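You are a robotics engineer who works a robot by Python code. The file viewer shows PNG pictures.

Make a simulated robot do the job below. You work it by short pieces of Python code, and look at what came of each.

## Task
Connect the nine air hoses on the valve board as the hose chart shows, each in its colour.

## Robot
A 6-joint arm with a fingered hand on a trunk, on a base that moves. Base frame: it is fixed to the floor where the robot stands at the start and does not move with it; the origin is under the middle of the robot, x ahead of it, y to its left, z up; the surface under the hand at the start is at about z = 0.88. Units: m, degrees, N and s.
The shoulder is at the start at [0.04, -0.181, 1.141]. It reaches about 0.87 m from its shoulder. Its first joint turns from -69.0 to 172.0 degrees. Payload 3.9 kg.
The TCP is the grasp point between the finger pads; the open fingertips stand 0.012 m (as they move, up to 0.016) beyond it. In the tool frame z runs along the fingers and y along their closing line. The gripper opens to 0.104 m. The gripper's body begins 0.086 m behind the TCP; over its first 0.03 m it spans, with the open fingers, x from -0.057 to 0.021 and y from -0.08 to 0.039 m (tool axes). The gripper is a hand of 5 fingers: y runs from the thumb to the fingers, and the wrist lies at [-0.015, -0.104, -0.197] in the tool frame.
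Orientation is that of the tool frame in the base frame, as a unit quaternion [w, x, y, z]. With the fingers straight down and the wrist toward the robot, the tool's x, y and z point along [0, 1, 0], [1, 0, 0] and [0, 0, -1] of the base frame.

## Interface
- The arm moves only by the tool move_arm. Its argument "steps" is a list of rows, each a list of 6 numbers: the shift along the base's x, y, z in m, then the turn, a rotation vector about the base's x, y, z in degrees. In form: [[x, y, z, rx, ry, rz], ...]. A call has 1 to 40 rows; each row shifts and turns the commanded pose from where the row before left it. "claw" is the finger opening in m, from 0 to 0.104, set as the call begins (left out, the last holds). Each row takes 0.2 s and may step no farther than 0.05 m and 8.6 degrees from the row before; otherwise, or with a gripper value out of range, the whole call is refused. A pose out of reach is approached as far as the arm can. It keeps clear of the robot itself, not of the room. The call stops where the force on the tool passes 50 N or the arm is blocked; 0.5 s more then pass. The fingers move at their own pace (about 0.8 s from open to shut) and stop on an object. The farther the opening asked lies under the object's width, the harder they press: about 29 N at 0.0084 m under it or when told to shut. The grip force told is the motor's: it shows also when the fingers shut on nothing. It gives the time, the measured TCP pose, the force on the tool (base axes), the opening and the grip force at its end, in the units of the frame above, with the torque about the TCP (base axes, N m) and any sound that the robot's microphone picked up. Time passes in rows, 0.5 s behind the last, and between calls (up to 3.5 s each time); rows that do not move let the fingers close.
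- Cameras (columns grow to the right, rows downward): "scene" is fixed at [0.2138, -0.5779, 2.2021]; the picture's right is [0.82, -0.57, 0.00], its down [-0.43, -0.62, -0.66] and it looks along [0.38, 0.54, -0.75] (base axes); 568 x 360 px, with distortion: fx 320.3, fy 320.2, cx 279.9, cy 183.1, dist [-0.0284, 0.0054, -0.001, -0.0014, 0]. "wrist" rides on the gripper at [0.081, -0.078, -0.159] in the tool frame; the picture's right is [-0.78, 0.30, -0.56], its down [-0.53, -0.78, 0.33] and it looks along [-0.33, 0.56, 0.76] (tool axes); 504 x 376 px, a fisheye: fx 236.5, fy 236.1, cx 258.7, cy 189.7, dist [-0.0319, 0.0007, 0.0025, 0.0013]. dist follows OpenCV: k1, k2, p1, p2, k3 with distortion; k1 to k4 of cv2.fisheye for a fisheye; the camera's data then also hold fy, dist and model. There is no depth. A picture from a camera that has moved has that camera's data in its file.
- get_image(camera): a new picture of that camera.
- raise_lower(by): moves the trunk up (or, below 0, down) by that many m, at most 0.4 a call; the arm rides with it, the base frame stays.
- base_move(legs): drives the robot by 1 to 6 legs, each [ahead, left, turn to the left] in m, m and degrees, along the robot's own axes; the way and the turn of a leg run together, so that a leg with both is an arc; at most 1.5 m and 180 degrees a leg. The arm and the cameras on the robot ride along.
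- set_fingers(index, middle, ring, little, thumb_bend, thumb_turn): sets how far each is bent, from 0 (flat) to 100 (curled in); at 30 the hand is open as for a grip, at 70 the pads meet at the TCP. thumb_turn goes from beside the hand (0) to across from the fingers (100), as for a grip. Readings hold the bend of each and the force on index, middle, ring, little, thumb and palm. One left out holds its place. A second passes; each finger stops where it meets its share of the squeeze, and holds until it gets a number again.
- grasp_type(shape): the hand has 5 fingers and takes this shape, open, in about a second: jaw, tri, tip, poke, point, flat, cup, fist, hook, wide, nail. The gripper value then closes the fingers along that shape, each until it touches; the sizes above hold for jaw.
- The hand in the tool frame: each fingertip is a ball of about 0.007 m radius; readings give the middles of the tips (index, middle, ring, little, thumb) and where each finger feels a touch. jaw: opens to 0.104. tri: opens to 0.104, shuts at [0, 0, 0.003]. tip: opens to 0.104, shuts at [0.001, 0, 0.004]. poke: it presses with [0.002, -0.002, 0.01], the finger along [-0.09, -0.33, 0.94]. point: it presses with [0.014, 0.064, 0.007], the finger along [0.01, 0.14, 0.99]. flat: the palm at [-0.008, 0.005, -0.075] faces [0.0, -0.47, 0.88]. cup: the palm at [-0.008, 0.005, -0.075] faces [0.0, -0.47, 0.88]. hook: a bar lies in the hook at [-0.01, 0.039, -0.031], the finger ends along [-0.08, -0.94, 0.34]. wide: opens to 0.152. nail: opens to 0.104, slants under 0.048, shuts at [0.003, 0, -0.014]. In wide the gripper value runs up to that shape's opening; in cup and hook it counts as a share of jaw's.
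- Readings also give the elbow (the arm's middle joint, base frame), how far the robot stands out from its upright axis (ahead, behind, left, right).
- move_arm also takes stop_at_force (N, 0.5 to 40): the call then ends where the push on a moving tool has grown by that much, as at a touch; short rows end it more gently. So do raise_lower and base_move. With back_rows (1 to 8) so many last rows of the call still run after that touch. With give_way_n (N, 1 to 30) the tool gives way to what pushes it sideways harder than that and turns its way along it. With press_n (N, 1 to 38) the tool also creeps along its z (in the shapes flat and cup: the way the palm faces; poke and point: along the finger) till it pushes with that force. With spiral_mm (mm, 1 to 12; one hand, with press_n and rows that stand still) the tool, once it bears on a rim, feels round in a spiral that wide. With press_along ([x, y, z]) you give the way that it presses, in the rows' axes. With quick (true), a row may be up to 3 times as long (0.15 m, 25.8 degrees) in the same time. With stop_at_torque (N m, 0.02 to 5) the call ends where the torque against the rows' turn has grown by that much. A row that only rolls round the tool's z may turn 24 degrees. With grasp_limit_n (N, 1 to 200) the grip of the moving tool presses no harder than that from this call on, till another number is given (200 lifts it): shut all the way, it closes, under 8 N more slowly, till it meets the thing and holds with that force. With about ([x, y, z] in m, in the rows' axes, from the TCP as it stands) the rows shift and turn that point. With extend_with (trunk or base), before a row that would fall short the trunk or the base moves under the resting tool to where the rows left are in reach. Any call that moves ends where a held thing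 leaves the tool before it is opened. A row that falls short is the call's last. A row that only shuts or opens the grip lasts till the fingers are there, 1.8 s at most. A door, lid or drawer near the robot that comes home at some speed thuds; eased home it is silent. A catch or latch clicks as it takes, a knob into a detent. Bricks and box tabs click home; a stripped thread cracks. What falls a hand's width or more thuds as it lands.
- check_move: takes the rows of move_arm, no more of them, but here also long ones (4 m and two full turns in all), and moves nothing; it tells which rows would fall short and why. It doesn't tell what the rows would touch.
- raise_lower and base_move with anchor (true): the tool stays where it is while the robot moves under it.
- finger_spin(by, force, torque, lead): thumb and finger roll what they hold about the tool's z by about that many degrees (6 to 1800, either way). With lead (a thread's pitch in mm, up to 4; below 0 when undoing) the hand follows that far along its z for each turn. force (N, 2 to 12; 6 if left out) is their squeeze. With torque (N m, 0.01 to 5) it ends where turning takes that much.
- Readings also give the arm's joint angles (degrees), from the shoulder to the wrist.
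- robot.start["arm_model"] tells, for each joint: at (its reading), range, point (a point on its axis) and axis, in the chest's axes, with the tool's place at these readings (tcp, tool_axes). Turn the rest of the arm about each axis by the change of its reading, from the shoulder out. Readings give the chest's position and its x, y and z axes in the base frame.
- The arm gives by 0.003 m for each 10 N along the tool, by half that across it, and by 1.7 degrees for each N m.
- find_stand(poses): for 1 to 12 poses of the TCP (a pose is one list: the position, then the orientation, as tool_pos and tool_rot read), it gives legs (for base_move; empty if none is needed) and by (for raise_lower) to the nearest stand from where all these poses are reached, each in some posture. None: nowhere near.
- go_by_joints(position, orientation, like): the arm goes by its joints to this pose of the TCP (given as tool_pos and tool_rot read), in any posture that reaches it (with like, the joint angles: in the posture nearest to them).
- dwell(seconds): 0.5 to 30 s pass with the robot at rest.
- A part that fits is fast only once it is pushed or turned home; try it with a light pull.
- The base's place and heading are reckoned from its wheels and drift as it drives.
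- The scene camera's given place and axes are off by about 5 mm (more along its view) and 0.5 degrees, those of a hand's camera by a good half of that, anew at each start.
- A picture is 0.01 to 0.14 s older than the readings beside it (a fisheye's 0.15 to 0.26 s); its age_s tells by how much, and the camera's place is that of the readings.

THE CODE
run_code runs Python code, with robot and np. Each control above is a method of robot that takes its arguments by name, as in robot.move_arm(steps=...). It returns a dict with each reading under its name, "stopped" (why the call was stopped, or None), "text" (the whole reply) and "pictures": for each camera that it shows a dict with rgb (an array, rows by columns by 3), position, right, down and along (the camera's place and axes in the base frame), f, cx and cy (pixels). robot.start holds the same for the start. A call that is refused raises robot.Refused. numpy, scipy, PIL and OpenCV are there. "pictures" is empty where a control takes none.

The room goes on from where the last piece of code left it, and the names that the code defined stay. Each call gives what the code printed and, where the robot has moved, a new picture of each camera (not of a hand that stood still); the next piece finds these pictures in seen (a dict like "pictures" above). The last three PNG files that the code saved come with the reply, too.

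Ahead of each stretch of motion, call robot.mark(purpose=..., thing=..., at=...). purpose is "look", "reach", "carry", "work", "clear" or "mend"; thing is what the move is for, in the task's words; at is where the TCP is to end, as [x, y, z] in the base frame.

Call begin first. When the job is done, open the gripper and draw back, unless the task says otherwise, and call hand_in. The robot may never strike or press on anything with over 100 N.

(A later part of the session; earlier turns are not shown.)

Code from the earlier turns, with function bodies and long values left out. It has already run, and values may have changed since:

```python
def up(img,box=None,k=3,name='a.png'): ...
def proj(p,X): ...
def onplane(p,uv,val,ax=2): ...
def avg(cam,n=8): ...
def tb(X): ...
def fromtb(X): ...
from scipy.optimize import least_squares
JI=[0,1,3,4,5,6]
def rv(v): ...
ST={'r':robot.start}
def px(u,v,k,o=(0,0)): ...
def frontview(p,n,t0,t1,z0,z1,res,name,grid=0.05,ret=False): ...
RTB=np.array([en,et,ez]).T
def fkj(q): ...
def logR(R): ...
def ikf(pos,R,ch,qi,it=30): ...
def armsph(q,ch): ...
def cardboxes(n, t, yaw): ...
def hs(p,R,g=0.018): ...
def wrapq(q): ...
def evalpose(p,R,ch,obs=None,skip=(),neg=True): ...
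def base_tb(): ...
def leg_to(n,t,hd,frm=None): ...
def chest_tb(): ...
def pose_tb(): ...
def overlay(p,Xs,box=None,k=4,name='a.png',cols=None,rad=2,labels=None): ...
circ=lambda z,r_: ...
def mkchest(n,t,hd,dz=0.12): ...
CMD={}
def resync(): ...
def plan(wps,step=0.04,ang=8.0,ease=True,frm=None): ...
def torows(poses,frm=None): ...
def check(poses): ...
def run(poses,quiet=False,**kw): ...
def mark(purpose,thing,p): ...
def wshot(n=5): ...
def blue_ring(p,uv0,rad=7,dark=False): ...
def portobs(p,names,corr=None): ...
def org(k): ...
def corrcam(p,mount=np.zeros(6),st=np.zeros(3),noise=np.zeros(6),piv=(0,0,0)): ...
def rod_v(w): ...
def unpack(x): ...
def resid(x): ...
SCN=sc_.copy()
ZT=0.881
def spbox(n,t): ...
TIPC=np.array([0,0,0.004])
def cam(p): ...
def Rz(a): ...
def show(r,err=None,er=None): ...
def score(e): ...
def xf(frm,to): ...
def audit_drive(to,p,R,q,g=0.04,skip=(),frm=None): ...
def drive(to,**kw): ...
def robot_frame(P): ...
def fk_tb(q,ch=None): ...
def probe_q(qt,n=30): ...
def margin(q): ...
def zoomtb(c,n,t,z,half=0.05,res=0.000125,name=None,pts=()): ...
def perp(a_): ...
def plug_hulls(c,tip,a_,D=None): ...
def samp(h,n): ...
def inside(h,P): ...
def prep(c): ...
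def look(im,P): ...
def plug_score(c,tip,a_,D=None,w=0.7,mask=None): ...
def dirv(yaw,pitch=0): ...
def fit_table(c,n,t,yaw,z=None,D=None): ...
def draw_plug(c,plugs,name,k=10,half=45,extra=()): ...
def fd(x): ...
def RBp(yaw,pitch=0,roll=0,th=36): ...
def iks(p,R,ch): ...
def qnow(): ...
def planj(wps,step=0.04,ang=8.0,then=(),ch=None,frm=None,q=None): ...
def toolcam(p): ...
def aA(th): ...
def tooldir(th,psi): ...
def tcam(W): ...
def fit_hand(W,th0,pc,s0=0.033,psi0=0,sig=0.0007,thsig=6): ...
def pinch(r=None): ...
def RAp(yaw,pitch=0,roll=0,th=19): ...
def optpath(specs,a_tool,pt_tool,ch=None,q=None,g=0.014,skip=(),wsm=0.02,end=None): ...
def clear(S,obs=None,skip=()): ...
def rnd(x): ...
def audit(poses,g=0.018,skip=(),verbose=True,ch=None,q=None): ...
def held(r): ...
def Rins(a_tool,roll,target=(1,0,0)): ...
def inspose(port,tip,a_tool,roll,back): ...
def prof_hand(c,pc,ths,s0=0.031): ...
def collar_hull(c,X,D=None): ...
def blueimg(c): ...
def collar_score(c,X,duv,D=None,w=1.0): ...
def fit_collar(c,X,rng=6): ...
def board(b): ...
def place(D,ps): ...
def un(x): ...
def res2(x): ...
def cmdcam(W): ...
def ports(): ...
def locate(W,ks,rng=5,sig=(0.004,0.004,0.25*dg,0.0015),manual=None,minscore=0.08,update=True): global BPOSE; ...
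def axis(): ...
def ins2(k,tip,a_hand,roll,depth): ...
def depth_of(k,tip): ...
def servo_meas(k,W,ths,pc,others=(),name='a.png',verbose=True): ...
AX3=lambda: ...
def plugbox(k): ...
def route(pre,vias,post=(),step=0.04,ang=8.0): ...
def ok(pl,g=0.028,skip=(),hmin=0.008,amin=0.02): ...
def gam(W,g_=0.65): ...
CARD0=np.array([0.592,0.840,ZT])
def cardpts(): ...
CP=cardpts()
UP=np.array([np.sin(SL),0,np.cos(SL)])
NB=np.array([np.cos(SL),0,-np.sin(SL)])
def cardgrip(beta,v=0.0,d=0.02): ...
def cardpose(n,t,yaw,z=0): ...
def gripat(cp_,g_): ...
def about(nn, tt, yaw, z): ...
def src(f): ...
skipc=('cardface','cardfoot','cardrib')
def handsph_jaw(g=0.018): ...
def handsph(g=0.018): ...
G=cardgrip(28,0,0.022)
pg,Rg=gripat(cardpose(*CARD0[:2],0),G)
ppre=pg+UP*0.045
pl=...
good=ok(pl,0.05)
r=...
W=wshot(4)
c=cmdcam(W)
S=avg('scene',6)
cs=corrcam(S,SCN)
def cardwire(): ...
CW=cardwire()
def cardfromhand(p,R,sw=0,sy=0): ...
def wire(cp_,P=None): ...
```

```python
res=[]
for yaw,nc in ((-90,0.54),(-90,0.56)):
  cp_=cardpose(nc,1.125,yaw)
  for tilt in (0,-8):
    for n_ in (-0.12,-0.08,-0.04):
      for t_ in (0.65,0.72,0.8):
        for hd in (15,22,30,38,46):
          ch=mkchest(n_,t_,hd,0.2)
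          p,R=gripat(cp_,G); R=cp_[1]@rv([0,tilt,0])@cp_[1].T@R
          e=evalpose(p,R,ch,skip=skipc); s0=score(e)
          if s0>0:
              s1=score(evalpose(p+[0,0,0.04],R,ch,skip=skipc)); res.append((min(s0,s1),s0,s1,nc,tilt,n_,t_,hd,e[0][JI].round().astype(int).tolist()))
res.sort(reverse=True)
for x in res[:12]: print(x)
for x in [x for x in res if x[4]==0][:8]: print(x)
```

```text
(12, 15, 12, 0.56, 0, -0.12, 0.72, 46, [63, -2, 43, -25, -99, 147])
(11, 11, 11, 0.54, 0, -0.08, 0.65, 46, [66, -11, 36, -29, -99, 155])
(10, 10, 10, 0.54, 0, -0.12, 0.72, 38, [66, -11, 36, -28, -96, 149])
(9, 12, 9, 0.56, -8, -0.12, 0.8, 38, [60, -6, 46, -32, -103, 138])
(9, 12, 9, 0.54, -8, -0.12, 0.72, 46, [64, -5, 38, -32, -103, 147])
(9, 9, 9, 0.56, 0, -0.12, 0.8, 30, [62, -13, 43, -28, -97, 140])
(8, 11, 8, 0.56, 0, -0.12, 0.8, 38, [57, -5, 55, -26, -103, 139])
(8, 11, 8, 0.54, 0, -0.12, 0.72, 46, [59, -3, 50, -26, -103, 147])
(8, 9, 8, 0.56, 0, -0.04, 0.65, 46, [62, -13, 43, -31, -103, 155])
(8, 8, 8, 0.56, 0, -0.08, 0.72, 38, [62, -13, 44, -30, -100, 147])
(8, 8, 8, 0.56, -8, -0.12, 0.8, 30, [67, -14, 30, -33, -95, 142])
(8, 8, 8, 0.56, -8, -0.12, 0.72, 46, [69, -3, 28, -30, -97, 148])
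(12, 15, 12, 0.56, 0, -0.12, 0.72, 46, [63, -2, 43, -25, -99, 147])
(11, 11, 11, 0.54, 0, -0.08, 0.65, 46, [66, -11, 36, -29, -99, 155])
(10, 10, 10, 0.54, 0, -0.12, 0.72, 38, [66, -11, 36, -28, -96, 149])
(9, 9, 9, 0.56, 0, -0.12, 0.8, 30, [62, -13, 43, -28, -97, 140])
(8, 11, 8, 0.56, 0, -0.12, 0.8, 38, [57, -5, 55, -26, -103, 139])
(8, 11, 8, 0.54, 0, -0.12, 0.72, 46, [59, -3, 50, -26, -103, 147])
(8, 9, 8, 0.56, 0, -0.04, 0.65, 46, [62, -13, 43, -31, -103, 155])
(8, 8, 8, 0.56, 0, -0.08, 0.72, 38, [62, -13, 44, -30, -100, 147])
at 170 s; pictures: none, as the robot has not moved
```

```python
PL=G[0]+G[1]@TIPC
def handfromcard(pn,pt,yaw,lift,tilt=0):
    Rc=Rz(yaw); R=Rc@rv([0,tilt,0])@G[1]; return np.array([pn,pt,ZT+PL[2]+lift])-R@TIPC,R
def cardaudit(poses,ch=None,q=None,b=None,sws=(0,12)):
    ch=ch or chest_tb(); q=qnow() if q is None else q; b=base_tb() if b is None else b
    w=(9,);wa=(9,);wb=9
    for i,(p,R) in enumerate(poses):
        q,_=ikf(p,R,ch,q); A_=armsph(q,ch)
        for sw in sws:
            o,Rc=cardfromhand(p,R,sw); P=np.vstack([CP,CW])@Rc.T+o
            x=clear(np.c_[P,np.zeros(len(P))],skip=skipc+('table',))
            if x[0]<w[0]: w=x+(i,sw)
            d=(np.linalg.norm(P[:,None]-A_[None,:,:3],axis=2)-A_[None,:,3]).min()
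            if d<wa[0]: wa=(d,i)
            wb=min(wb,np.linalg.norm(P[:,:2]-b[:2],axis=1).min())
    print('card: room',rnd(w),'arm',rnd(wa),'from base axis %.3f'%wb)
STP=(-0.12,0.78,31.)
p1,R1=handfromcard(0.70,0.825,-2,0.06)
pl1=plan([handfromcard(0.727,0.836,0,0.035),(p1,R1)],step=0.015,ang=3)
print(ok(pl1,0.002,skipc)); cardaudit(pl1); q1=ST['qend']
f=xf(base_tb(),STP); p2,R2=f(p1,R1); ch2=f(*chest_tb()); print(p2.round(3))
cardaudit([(p2,R2)],ch2,q1,np.array(STP))
pl2=plan([handfromcard(0.545,0.85,-30,0.055),handfromcard(0.55,0.88,-62,0.05),handfromcard(0.55,0.935,-82,0.04),handfromcard(0.55,0.985,-90,0.02)],step=0.02,ang=5,frm=(p2,R2))
a_=audit(pl2,0.002,skipc,ch=ch2,q=q1); cardaudit(pl2,ch2,q1,np.array(STP))
pe,Re=handfromcard(0.55,0.985,-90,0); audit([(pe,Re),(pe+Rz(-90)@UP*0.045,Re)],0.04,skipc,ch=ch2,q=a_['q'])
```

```text
rows 6 ikerr 0.000 jump 5 margin (3, 5, [62, 13, 69, 25, -112, 47]) arm (0.083, 'chart', 6, 0) hand (0.062, 'chart', 14, 0) end [62, 13, 69, 25, -112, 47]
True
card: room (-0.006, 'valves', 6, 1, 12) arm (np.float64(0.112), 5) from base axis 0.531
[0.544 0.886 1.191]
card: room (0.041, 'wallL', 62, 0, 12) arm (np.float64(0.112), 0) from base axis 0.531
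rows 21 ikerr 0.000 jump 6 margin (0, 7, [52, 12, 87, 11, -115, 80]) arm (0.069, 'wallL', 7, 20) hand (0.095, 'wallL', 22, 20) end [62, -14, 53, -30, -104, 138]
card: room (0.019, 'wallL', 0, 20, 0) arm (np.float64(0.037), 14) from base axis 0.426
rows 2 ikerr 0.000 jump 5 margin (7, 1, [62, -12, 58, -30, -108, 135]) arm (0.069, 'wallL', 7, 0) hand (0.095, 'wallL', 22, 0) end [62, -12, 58, -30, -108, 135]
at 170 s; pictures: scene, wrist
```

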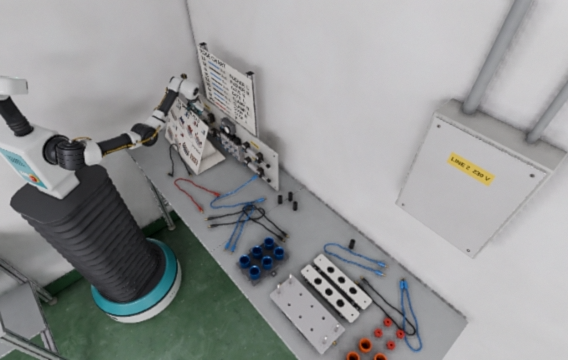

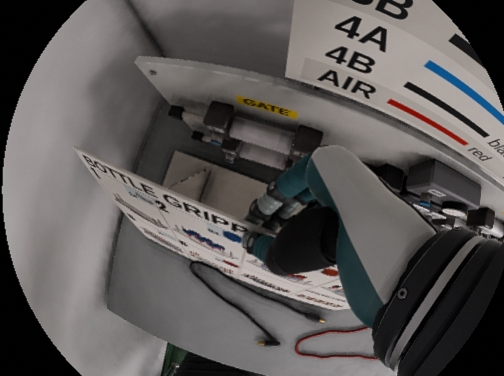

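```python
p1,R1=handfromcard(0.708,0.825,-2,0.056)
pl1=plan([handfromcard(0.722,0.835,0,0.035),(p1,R1)],step=0.015,ang=3)
good=ok(pl1,0.002,skipc); cardaudit(pl1,sws=(0,6))
if good:
    mark('carry','stand card that hides the ports',handfromcard(0.55,0.985,-90,0)[0])
    r=run(pl1,grasp_limit_n=28,hold=1)
    W=wshot(3); c=cmdcam(W)
    overlay(gam(c),[wire(cardfromhand(CMD['p'],CMD['R'],4)),wire(cardfromhand(CMD['p'],CMD['R'],10))],k=2,name='a.png')
```

```text
rows 5 ikerr 0.000 jump 4 margin (5, 4, [63, 13, 66, 25, -110, 46]) arm (0.084, 'chart', 6, 0) hand (0.063, 'chart', 14, 0) end [63, 13, 66, 25, -110, 46]
card: room (0.021, 'valves', 6, 0, 6) arm (np.float64(0.116), 4) from base axis 0.539
t 171.8 stop: None | tcp [0.7099 0.823  1.1862] err mm [ 0.2 -0.1 -0.6] [ 0.  0. -0.] | F [ 0.4  1.2 -4.4] gap 0.0001 grip 28.4 ff [15.2, 6.8, 1.1, 0.7, 22.7, 0.0]
    {'touch': [[0.005, 0.0024, 0.0038], [-0.0121, 0.001, 0.0042], [-0.0272, 0.0, 0.0002], [-0.042, -0.0026, -0.0119], [-0.0012, -0.0012, 0.0009]]}
at 172 s; pictures: scene, wrist, a.png
```

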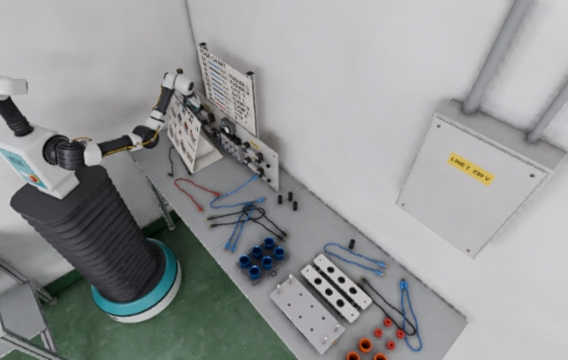

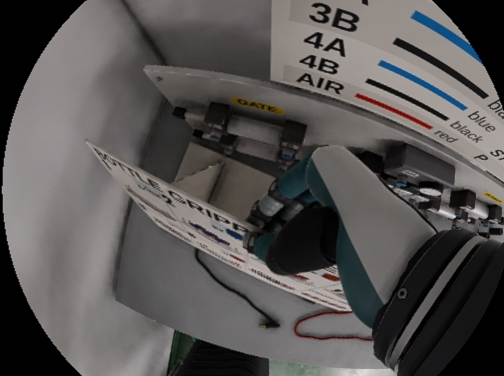

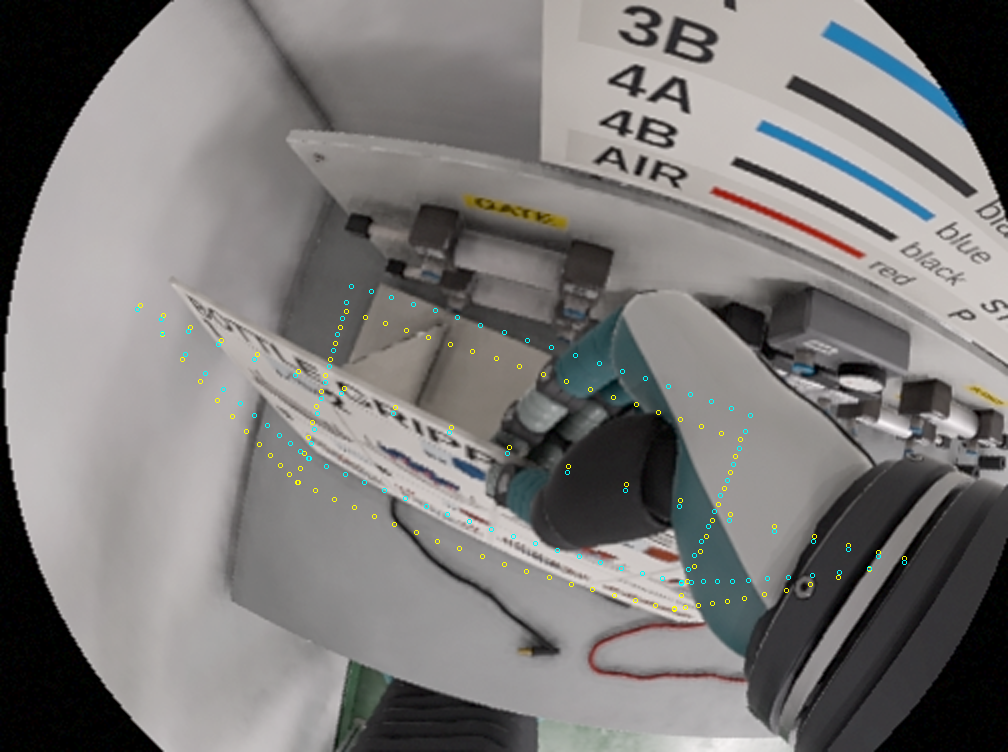

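```python
S=avg('scene',6); cs=corrcam(S,SCN); W=wshot(4); c=cmdcam(W)
up(gam(S)['rgb'],box=(140,70,270,200),k=8,name='b.png'); up(gam(W)['rgb'],box=(60,110,380,340),k=4,name='a.png')
r=ST['r']; print(r['torque'],r['wrist_force'])
```

```text
[-0.03, -0.07, 0.03] [0.3, 1.2, -4.4]
at 172 s; pictures: b.png, a.png
```

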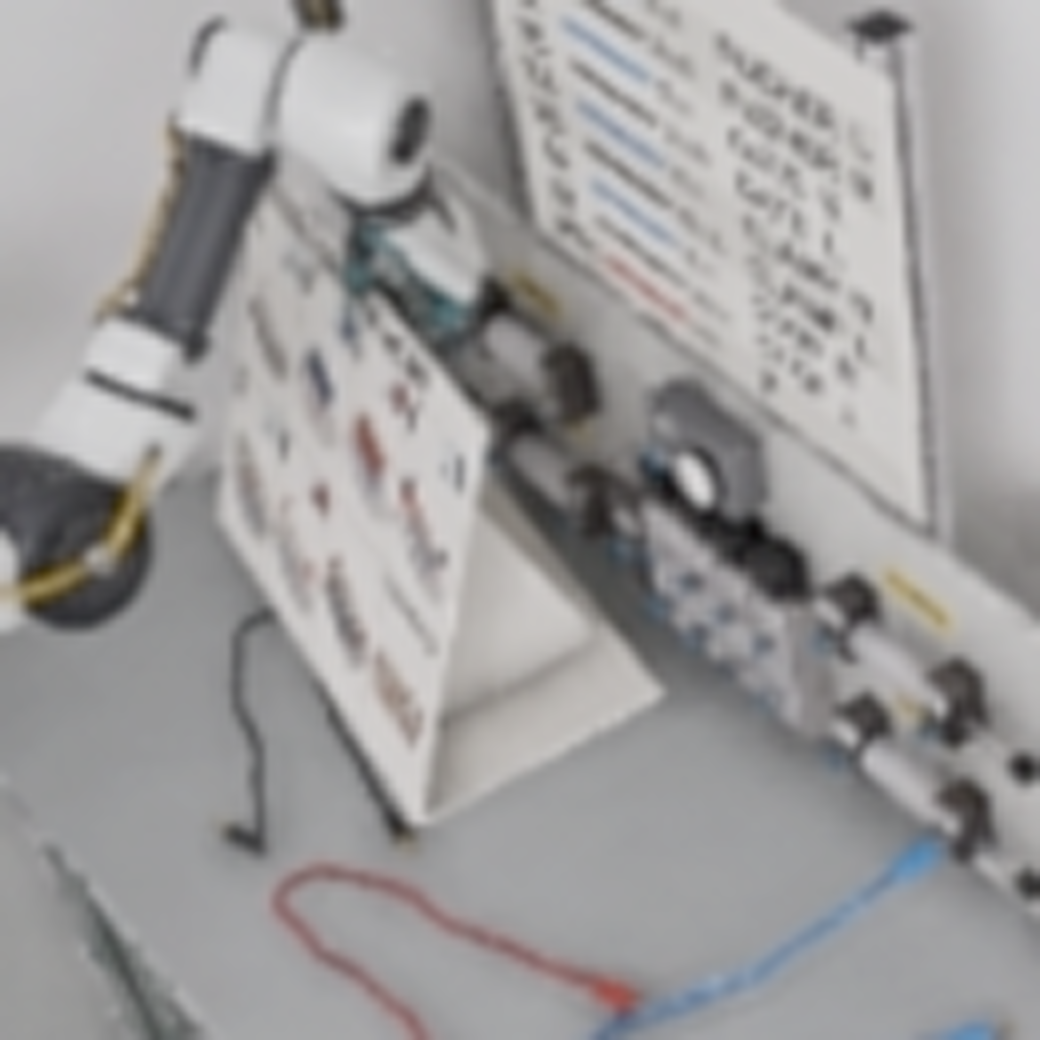

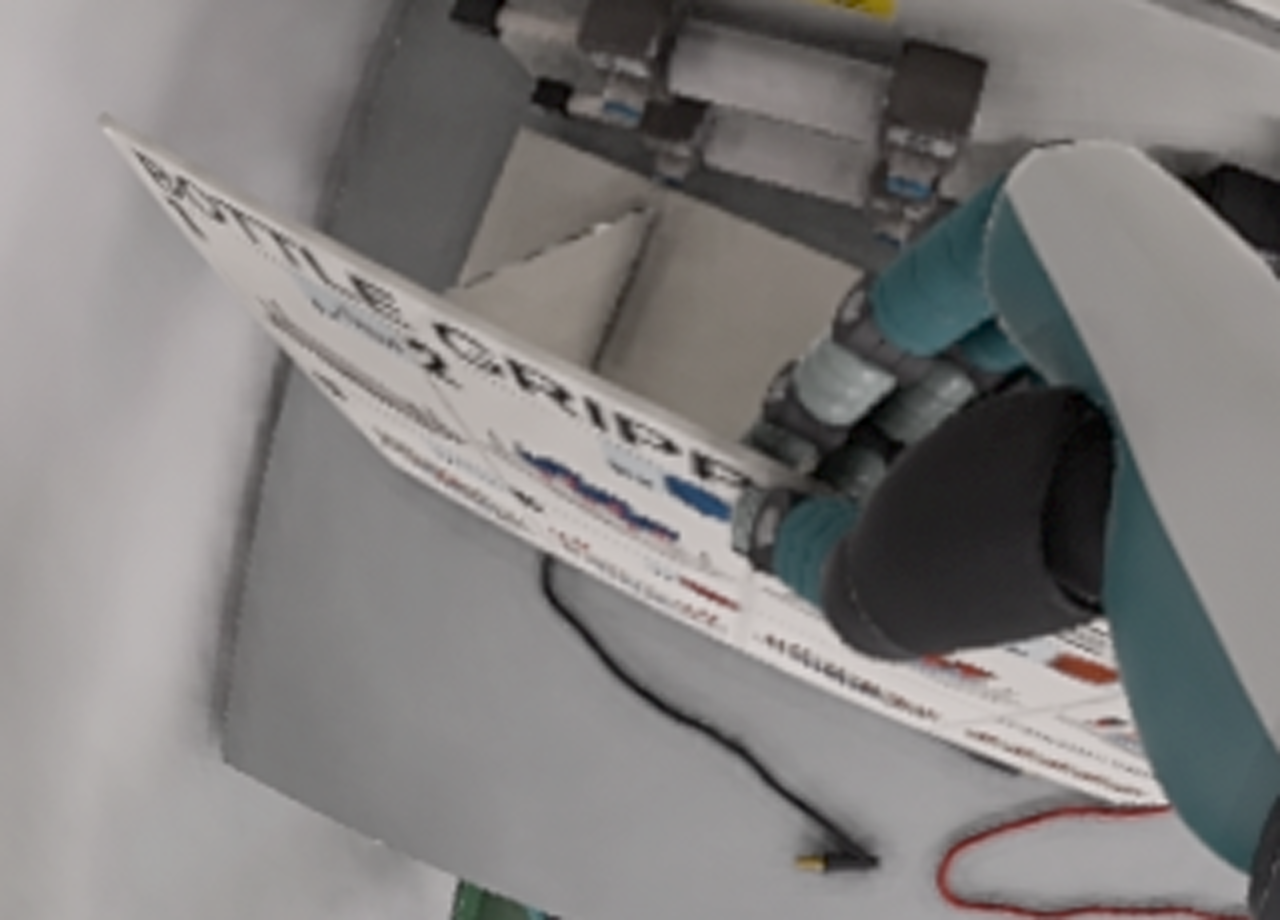

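```python
COR=dict(TL=[0.147,0.207,0.266],TR=[0.147,-0.207,0.266],FL=[0,0.207,0.001],FR=[0,-0.207,0.001],BL=[0.187,0.207,0.002],BR=[0.187,-0.207,0.002])
def fitcard(obs,cp0,pin=None):
    def mk(x): Rc=rv(x[3:])@cp0[1]; return cp0[0]+cp0[1]@PL+x[:3]-Rc@PL,Rc
    def f(x):
        o,Rc=mk(x); r_=[]
        for c_,k,uv,s_ in obs: r_+=list((proj(c_,fromtb(o+Rc@np.array(COR[k])))[0]-uv)/s_)
        return np.r_[r_,x[:3]/(pin or 0.004)]
    s_=least_squares(f,np.zeros(6),x_scale=[.001]*3+[1]*3); print('shift',(s_.x[:3]*1e3).round(1),'rot',s_.x[3:].round(1),'res',s_.fun.round(1)); o,Rc=mk(s_.x)
    print({k:(o+Rc@np.array(v)).round(3).tolist() for k,v in COR.items()}); return o,Rc
ow=(60,110);os_=(140,70)
obs=[(c,'TL',px(103,118,4,ow),1),(c,'BL',px(522,127,4,ow),1),(c,'FL',px(385,457,4,ow),1.5),(cs,'TR',px(490,430,8,os_),1),(cs,'FR',px(420,827,8,os_),1),(cs,'BR',px(665,692,8,os_),1),(cs,'FL',px(215,520,8,os_),1)]
cpn=fitcard(obs,cardfromhand(CMD['p'],CMD['R'],0))
print('rel rot in card axes',np.degrees(logR(cardfromhand(CMD['p'],CMD['R'],0)[1].T@cpn[1])).round(1))
```

```text
shift [-2.9 -1.9 -4.5] rot [-2.9 -7.8 -6.5] res [-0.8 -0.8 -0.5  1.   1.5  0.1 -0.2  0.5  0.6 -0.2 -0.2  0.4  1.5 -0.8
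 -0.7 -0.5 -1.1]
{'TL': [0.744, 1.027, 1.192], 'TR': [0.682, 0.618, 1.207], 'FL': [0.635, 1.033, 0.909], 'FR': [0.573, 0.624, 0.925], 'BL': [0.818, 1.006, 0.936], 'BR': [0.756, 0.597, 0.952]}
rel rot in card axes [-2.6 -7.9 -6.5]
at 172 s; pictures: none, as the robot has not moved
```

```python
def setG(cp_):
    global G,PL
    G=(cp_[1].T@(CMD['p']-cp_[0]),cp_[1].T@CMD['R']); PL=G[0]+G[1]@TIPC
G0=G; setG(cpn); print(PL)
STP=(-0.12,0.78,31.)
f=xf(base_tb(),STP); p2,R2=f(CMD['p'],CMD['R']); cardaudit([(p2,R2)],f(*chest_tb()),qnow(),np.array(STP),sws=(0,5))
r=drive(STP); print(r.get('touch'))
```

```text
[0.13948136 0.00216017 0.25093901]
card: room (0.047, 'wallL', 60, 0, 5) arm (np.float64(0.107), 0) from base axis 0.559
t 173.9 stop: None | tcp [0.5516 0.8873 1.1875] err mm None None | F [ 0.8 -0.3 -2.8] gap 0.0001 grip 28.0 ff [16.2, 6.4, 0.9, 0.7, 23.3, 0.0]
    {'touch': [[0.0053, 0.0022, 0.0048], [-0.0117, 0.0007, 0.0042], [-0.0269, -0.0006, -0.0005], [-0.0427, -0.0022, -0.0122], [-0.0007, -0.0014, 0.002]]}
base [-0.1205  0.7801 31.4   ]
[[0.0053, 0.0022, 0.0048], [-0.0117, 0.0007, 0.0042], [-0.0269, -0.0006, -0.0005], [-0.0427, -0.0022, -0.0122], [-0.0007, -0.0014, 0.002]]
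at 174 s; pictures: scene, wrist
```

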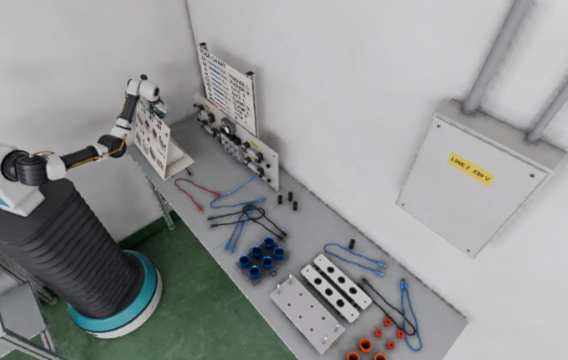

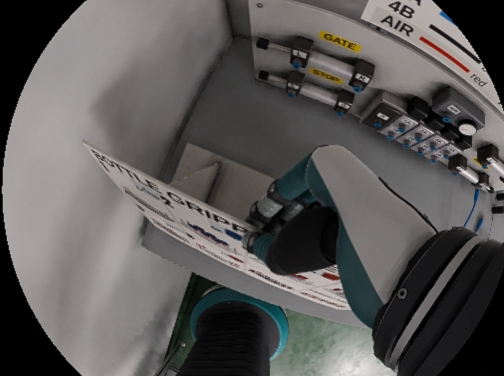

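```python
W31=W=wshot(8); c=cmdcam(W); S=avg('scene',6); cs=corrcam(S,SCN)
I=frontview(gam(c),0.822,0.50,1.06,0.88,1.16,0.0004,'a.png')
overlay(gam(c),[wire(cardfromhand(CMD['p'],CMD['R'],0)),fromtb(list(ports().values()))],k=2,name='b.png')
overlay(gam(cs),[wire(cardfromhand(CMD['p'],CMD['R'],0))],box=(100,60,270,220),k=6,name='c.png')
print({k:v.round(4).tolist() for k,v in ports().items()})
```

```text
{'1B': [0.8126, 0.6891, 0.938], '1A': [0.8126, 0.6891, 0.9878], '2B': [0.8132, 0.6451, 0.938], '2A': [0.8132, 0.6451, 0.9878], '3B': [0.8138, 0.601, 0.938], '3A': [0.8138, 0.601, 0.9878], '4B': [0.8143, 0.557, 0.938], '4A': [0.8143, 0.557, 0.9878], 'P': [0.8122, 0.7347, 0.9625], 'AIR': [0.8128, 0.6544, 1.0972], 'CLAMP L': [0.8158, 0.4752, 0.938], 'CLAMP R': [0.8172, 0.3655, 0.938], 'PUSHER L': [0.8158, 0.4752, 1.0478], 'PUSHER R': [0.8172, 0.3655, 1.0478], 'STOP R': [0.8114, 0.8155, 0.938], 'STOP L': [0.81, 0.9255, 0.938], 'GATE R': [0.8114, 0.8155, 1.0478], 'GATE L': [0.81, 0.9255, 1.0478]}
at 174 s; pictures: a.png, b.png, c.png
```

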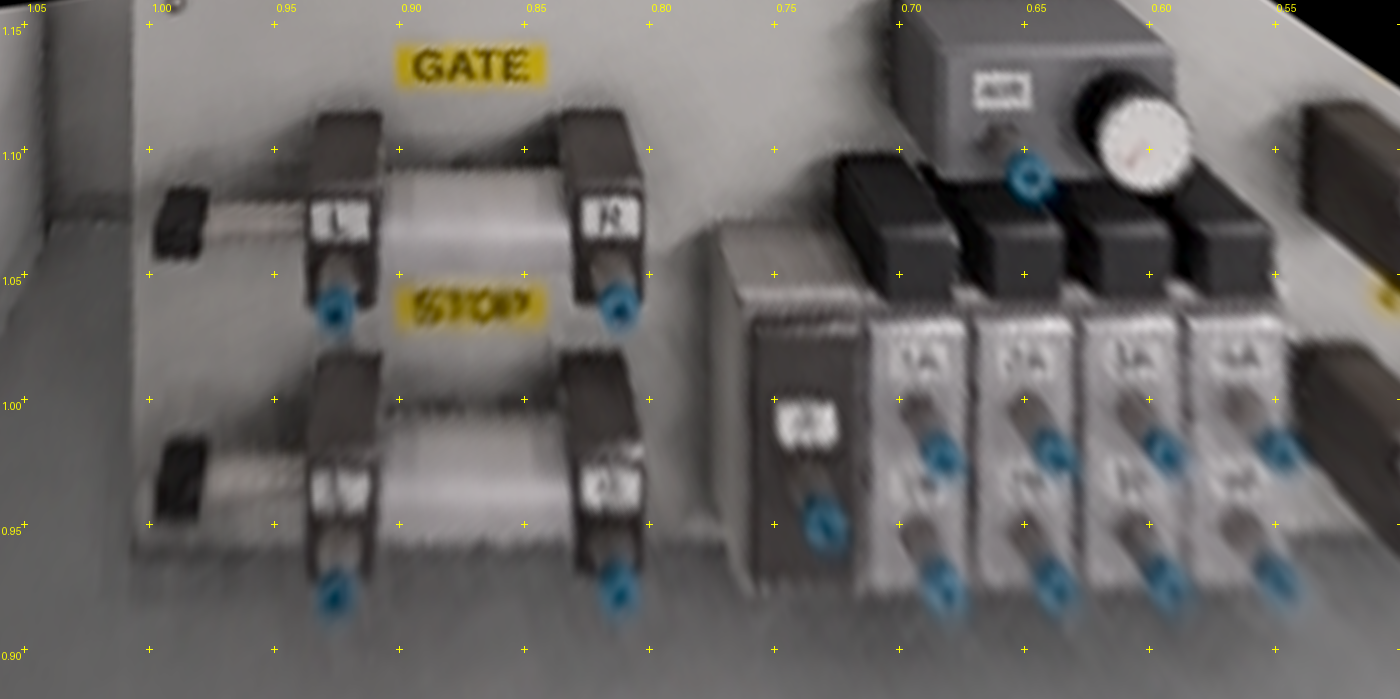

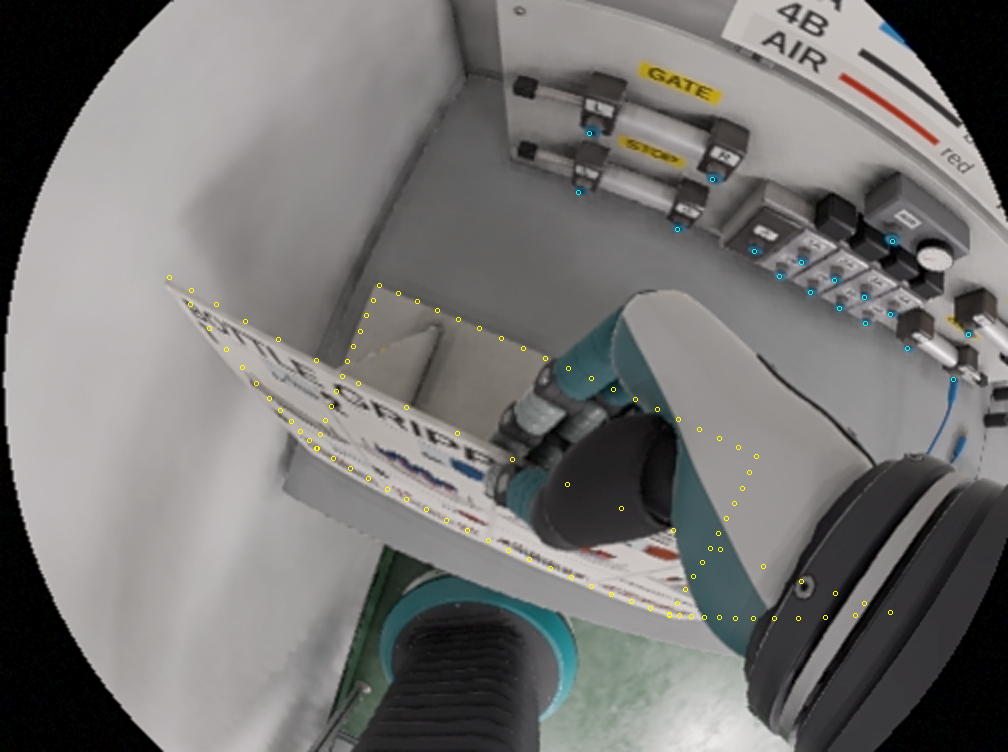

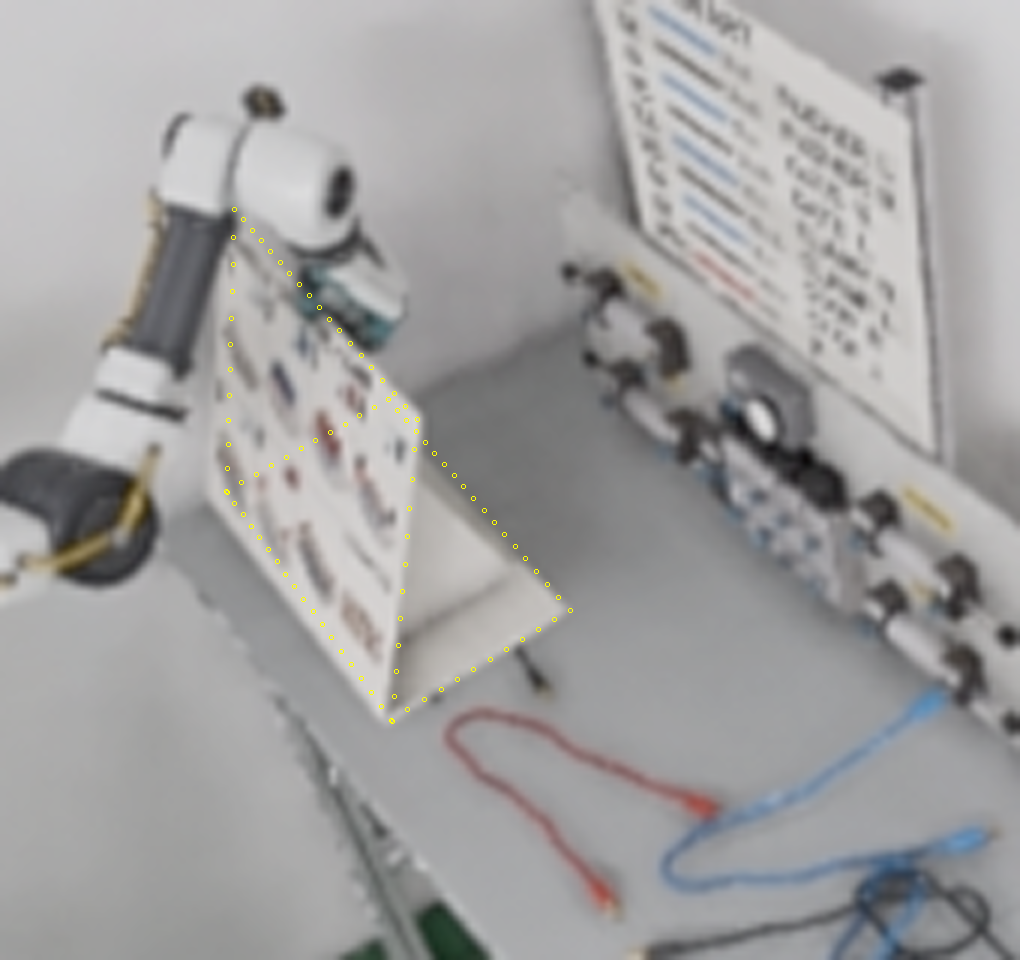

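```python
cpn=cardfromhand(CMD['p'],CMD['R'],0); print(np.degrees(logR(cpn[1])).round(1),(cpn[0]+cpn[1]@PL).round(3))
def hfc(pn,pt,yaw,lift,sw=8):
    Rc=Rz(yaw)@rv([0,-sw,0]); R=Rc@G[1]; h=(Rc@PL)[2]
    return np.array([pn,pt,ZT+h+lift])-R@TIPC,R
print((rv([0,-8,0])@PL).round(3))
tf=1.122
pl2=plan([hfc(0.555,0.865,-32,0.033,12),hfc(0.555,0.895,-62,0.032,11),hfc(0.55,0.955,-82,0.028,9),hfc(0.55,tf-0.103,-90,0.014,8)],step=0.02,ang=5)
print(ok(pl2,0.002,skipc)); cardaudit(pl2,sws=(-4,0,4))
dn=[hfc(0.55,tf-0.103,-90,0.0,8),(hfc(0.55,tf-PL[0],-90,0.0,0)[0],hfc(0.55,tf-PL[0],-90,0.0,6)[1])]
audit(dn+[(dn[-1][0]+Rz(-90)@UP*0.045,dn[-1][1])],0.04,skipc,q=ST['qend']); print(dn[0][0],dn[1][0])
```

```text
[-2.4 -7.9 -3.5] [0.55  0.889 1.184]
[0.103 0.002 0.268]
rows 21 ikerr 0.000 jump 6 margin (5, 10, [53, 4, 84, -6, -110, 88]) arm (0.048, 'wallL', 7, 20) hand (0.073, 'wallL', 22, 20) end [65, -16, 49, -31, -99, 135]
True
card: room (-0.001, 'wallL', 42, 20, -4) arm (np.float64(0.037), 13) from base axis 0.449
rows 3 ikerr 0.000 jump 11 margin (6, 0, [63, -16, 49, -31, -98, 135]) arm (0.049, 'wallL', 7, 0) hand (0.073, 'wallL', 22, 0) end [58, -11, 66, -28, -106, 127]
[0.54821816 1.01708088 1.15193252] [0.54821816 0.9801974  1.13466607]
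at 174 s; pictures: scene, wrist
```

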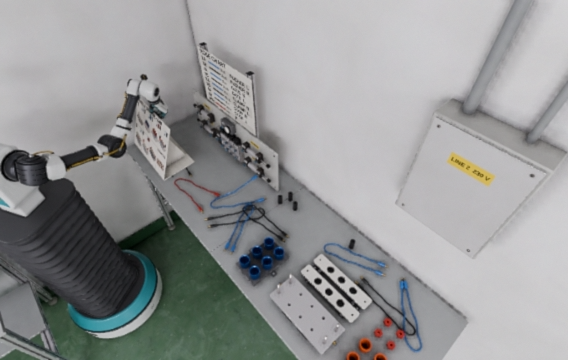

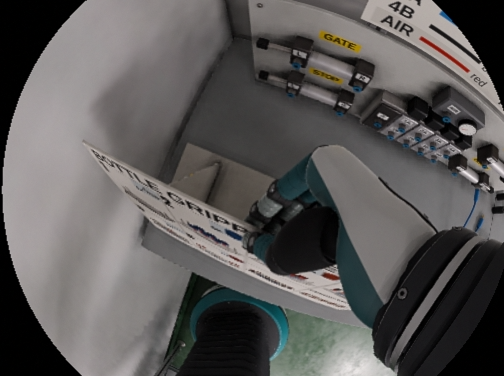

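```python
pl2=plan([hfc(0.555,0.865,-32,0.033,12),hfc(0.555,0.89,-62,0.032,11),hfc(0.55,0.945,-82,0.028,9),hfc(0.55,1.005,-90,0.02,8)],step=0.02,ang=5)
if ok(pl2,0.002,skipc):
    cardaudit(pl2,sws=(-3,0,4))
    r=run(pl2,hold=2)
    W=wshot(4); c=cmdcam(W); S=avg('scene',6); cs=corrcam(S,SCN)
    overlay(gam(c),[wire(cardfromhand(CMD['p'],CMD['R'],0))],k=2,name='a.png')
    overlay(gam(cs),[wire(cardfromhand(CMD['p'],CMD['R'],0))],box=(100,60,270,220),k=6,name='b.png')
```

```text
rows 20 ikerr 0.000 jump 6 margin (5, 11, [54, 1, 82, -11, -110, 93]) arm (0.062, 'wallL', 7, 19) hand (0.087, 'wallL', 22, 19) end [64, -15, 53, -31, -102, 132]
card: room (0.018, 'wallL', 0, 19, -3) arm (np.float64(0.036), 12) from base axis 0.451
t 178.4 stop: None | tcp [0.549  1.0038 1.1717] err mm [ 0.8  0.7 -0.2] [-0.1  0.1  0.3] | F [ 0.3 -0.2 -2.2] gap 0.0001 grip 27.9 ff [16.9, 7.1, 0.5, 1.3, 24.8, 0.0]
    {'mean force': [-0.36, 0.3, -2.94], 'touch': [[0.0073, 0.0004, 0.0045], [-0.012, 0.0008, 0.004], [-0.0279, -0.0001, 0.0001], [-0.0427, -0.0043, -0.0119], [-0.0003, -0.0021, 0.0018]]}
at 178 s; pictures: scene, wrist, a.png, b.png
```

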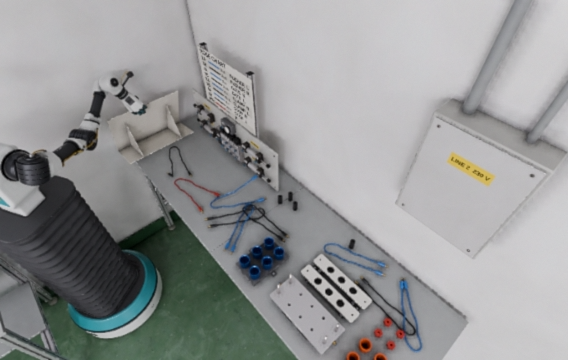

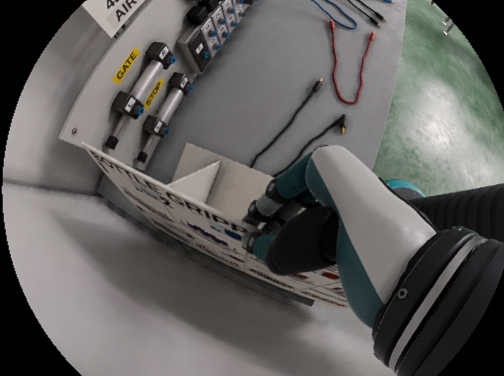

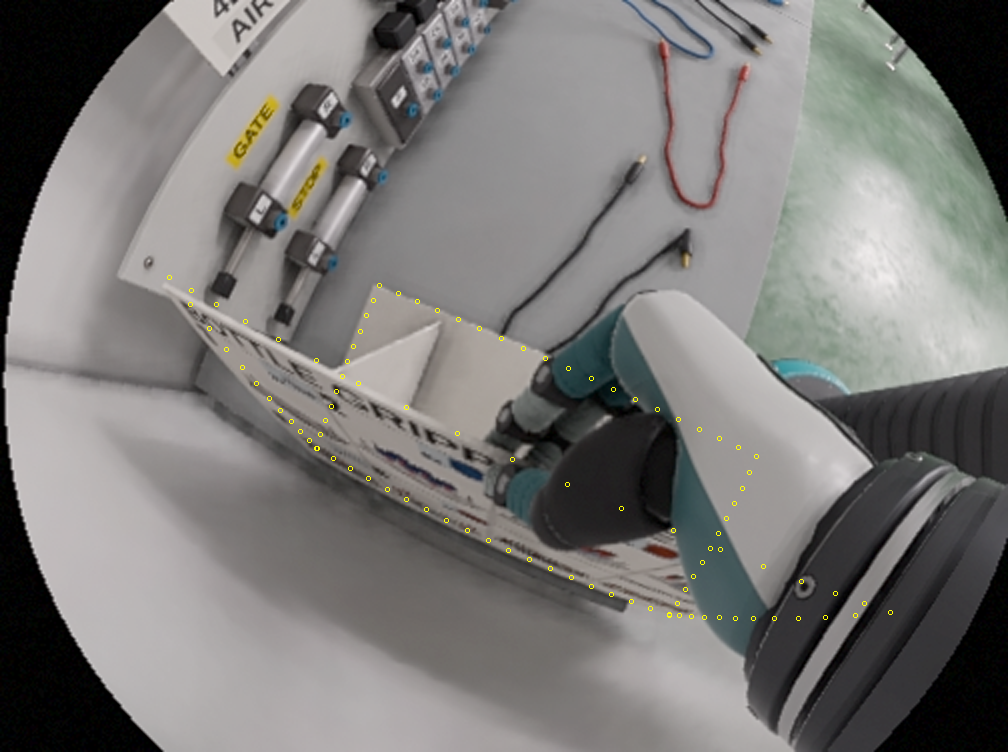

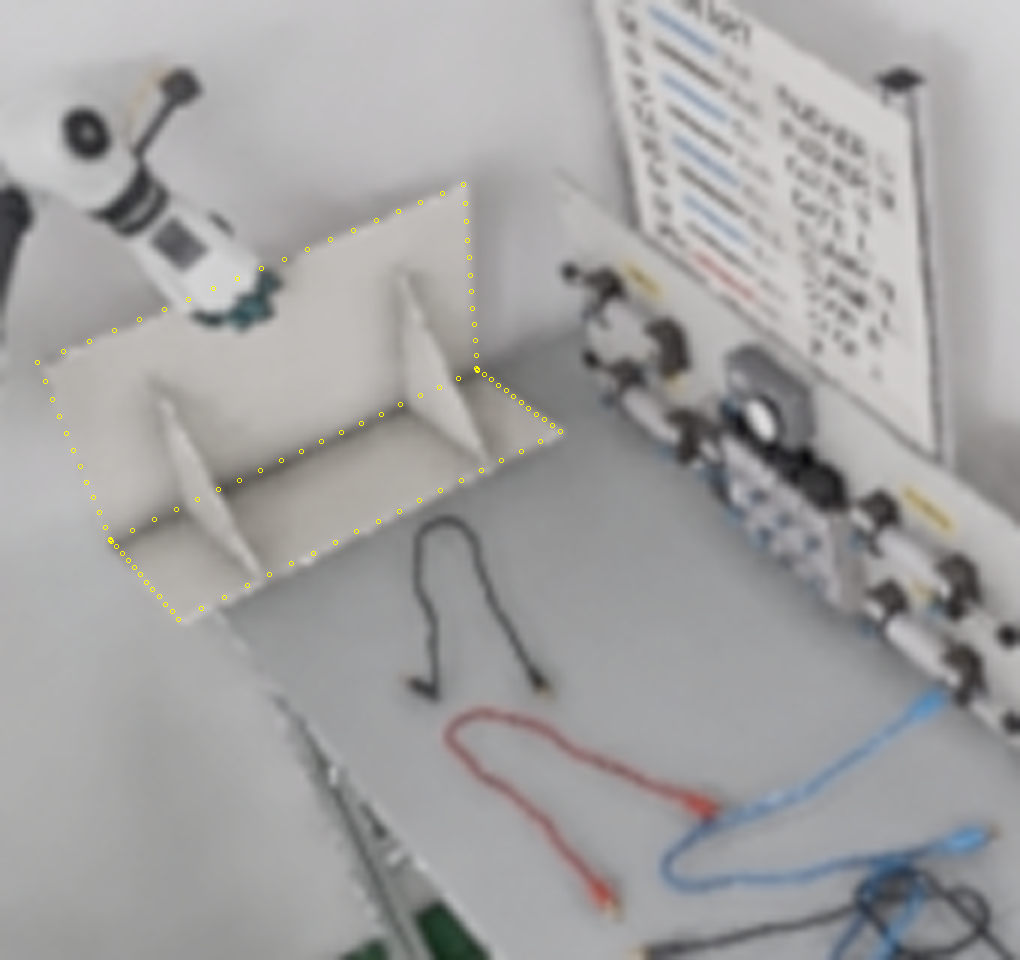

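```python
for z in (0.885,0.90): print(tb(onplane(cs,px(447,517,6,(100,60)),z)).round(4))
for uv in [(625,612),(450,552),(300,470),(200,388)]: print(tb(onplane(c,px(*uv,2),ZT)).round(4))
o,Rc=cardfromhand(CMD['p'],CMD['R'],0); print({k:(o+Rc@np.array(v)).round(3).tolist() for k,v in COR.items()})
```

```text
[[0.6184 0.9353 0.885 ]]
[[0.6131 0.9178 0.9   ]]
[[0.3806 1.1276 0.881 ]]
[[0.5788 1.1446 0.881 ]]
[[0.7741 1.1476 0.881 ]]
[[0.9654 1.1331 0.881 ]]
{'TL': [0.755, 1.0, 1.185], 'TR': [0.341, 1.0, 1.185], 'FL': [0.755, 1.109, 0.902], 'FR': [0.341, 1.108, 0.902], 'BL': [0.755, 0.924, 0.929], 'BR': [0.341, 0.923, 0.929]}
at 178 s; pictures: none, as the robot has not moved
```

```python
tf=1.123
a1=hfc(0.55,tf-0.103,-90,0.0,8); a2=(hfc(0.55,tf-0.122,-90,0.0,4)[0],hfc(0.55,0,-90,0,6)[1]); a3=(hfc(0.55,tf-PL[0],-90,-0.001,0)[0],hfc(0.55,0,-90,0,3)[1])
pl=plan([hfc(0.55,tf-0.106,-90,0.008,8),a1,a2,a3],step=0.008,ang=2)
if ok(pl,0.002,skipc):
    r=run(pl,hold=1)
    W=wshot(3); c=cmdcam(W); S=avg('scene',4); cs=corrcam(S,SCN)
    cpk=cardpose(0.548,tf,-90)
    overlay(gam(c),[wire(cpk)],k=2,name='a.png'); overlay(gam(cs),[wire(cpk)],box=(100,60,270,220),k=6,name='b.png')
```

```text
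rows 10 ikerr 0.000 jump 2 margin (6, 2, [64, -16, 50, -31, -99, 135]) arm (0.049, 'wallL', 7, 3) hand (0.074, 'wallL', 22, 3) end [55, -12, 64, -26, -100, 131]
t 181.0 stop: None | tcp [0.5481 0.9819 1.137 ] err mm [-0.2  0.7  3.3] [ 0.3 -0.1  0.2] | F [-2.4  2.2  5.9] gap 0.0001 grip 27.9 ff [16.2, 4.2, 0.8, 1.2, 27.4, 0.1]
    {'touch': [[0.0059, 0.0009, 0.0041], [-0.0102, -0.0004, 0.0032], [-0.0271, -0.0008, 0.0006], [-0.0425, -0.0028, -0.0113], [-0.0001, -0.0033, 0.0018]]}
at 181 s; pictures: scene, wrist, a.png, b.png
```

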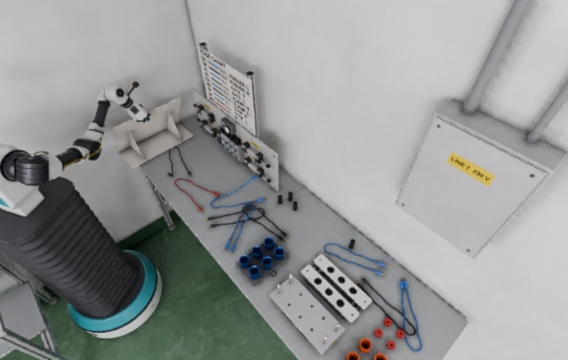

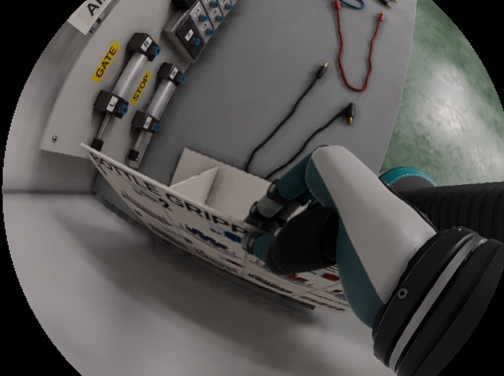

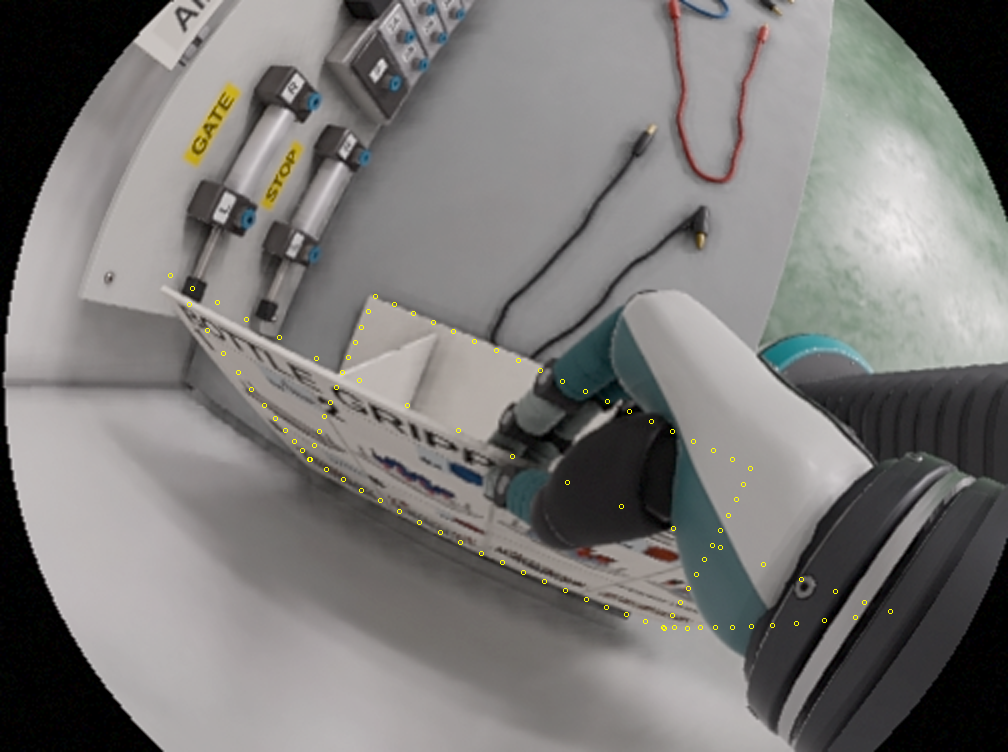

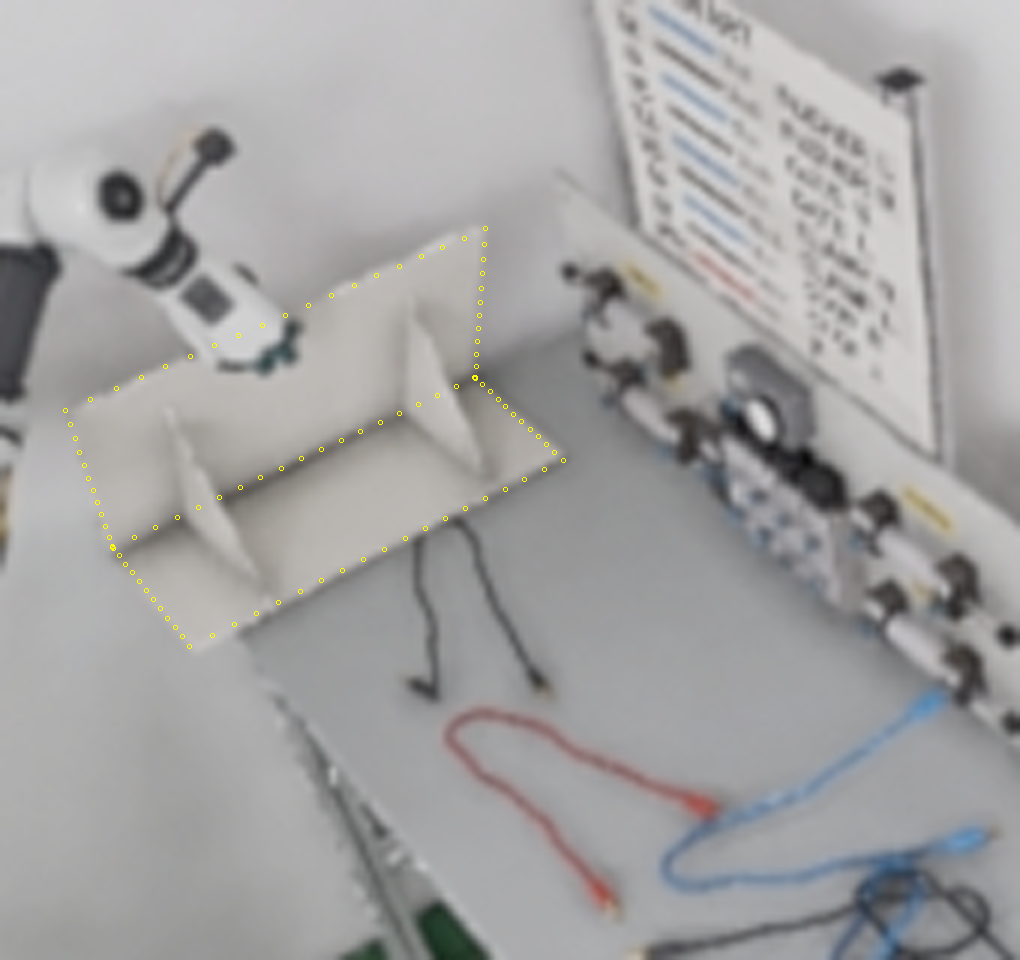

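```python
tf=1.140
mark('mend','stand card resting on the black hose',hfc(0.548,tf-PL[0],-90,0,0)[0])
a1=hfc(0.555,tf-0.103,-90,0.001,8); a2=(hfc(0.555,tf-0.122,-90,0.001,4)[0],hfc(0.55,0,-90,0,6)[1]); a3=(hfc(0.555,tf-PL[0],-90,0.001,0)[0],hfc(0.55,0,-90,0,3)[1])
pl=plan([(hfc(0.552,1.005,-90,0.004,4)[0],a2[1]),hfc(0.555,1.026,-90,0.008,8),hfc(0.555,tf-0.103,-90,0.006,8)],step=0.012,ang=3)
pl+=[pl[-1]]+plan([a1,a2,a3],step=0.008,ang=2,frm=pl[-1])
if ok(pl,0.002,skipc):
    r=run(pl,hold=1)
    W=wshot(3); c=cmdcam(W); S=avg('scene',4); cs=corrcam(S,SCN)
    cpk=cardpose(0.553,tf,-90)
    overlay(gam(c),[wire(cpk)],box=(60,100,380,340),k=4,name='a.png'); overlay(gam(cs),[wire(cpk)],box=(100,60,270,220),k=6,name='b.png')
```

```text
rows 15 ikerr 0.000 jump 4 margin (6, 8, [67, -16, 41, -30, -95, 138]) arm (0.032, 'wallL', 7, 6) hand (0.055, 'wallL', 22, 6) end [58, -13, 58, -26, -98, 134]
t 184.4 stop: None | tcp [0.5538 0.9972 1.135 ] err mm [ 0.5 -1.  -0.7] [-0.2  0.3  0.2] | F [ 0.4 -0.2 -2. ] gap 0.0001 grip 28.2 ff [17.4, 5.1, 0.8, 1.7, 24.2, 0.1]
    {'touch': [[0.0069, 0.0, 0.0041], [-0.0106, 0.0006, 0.0037], [-0.0274, -0.0013, 0.0009], [-0.0422, -0.003, -0.0116], [0.0002, -0.002, 0.0016]]}
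at 184 s; pictures: scene, wrist, a.png, b.png
```

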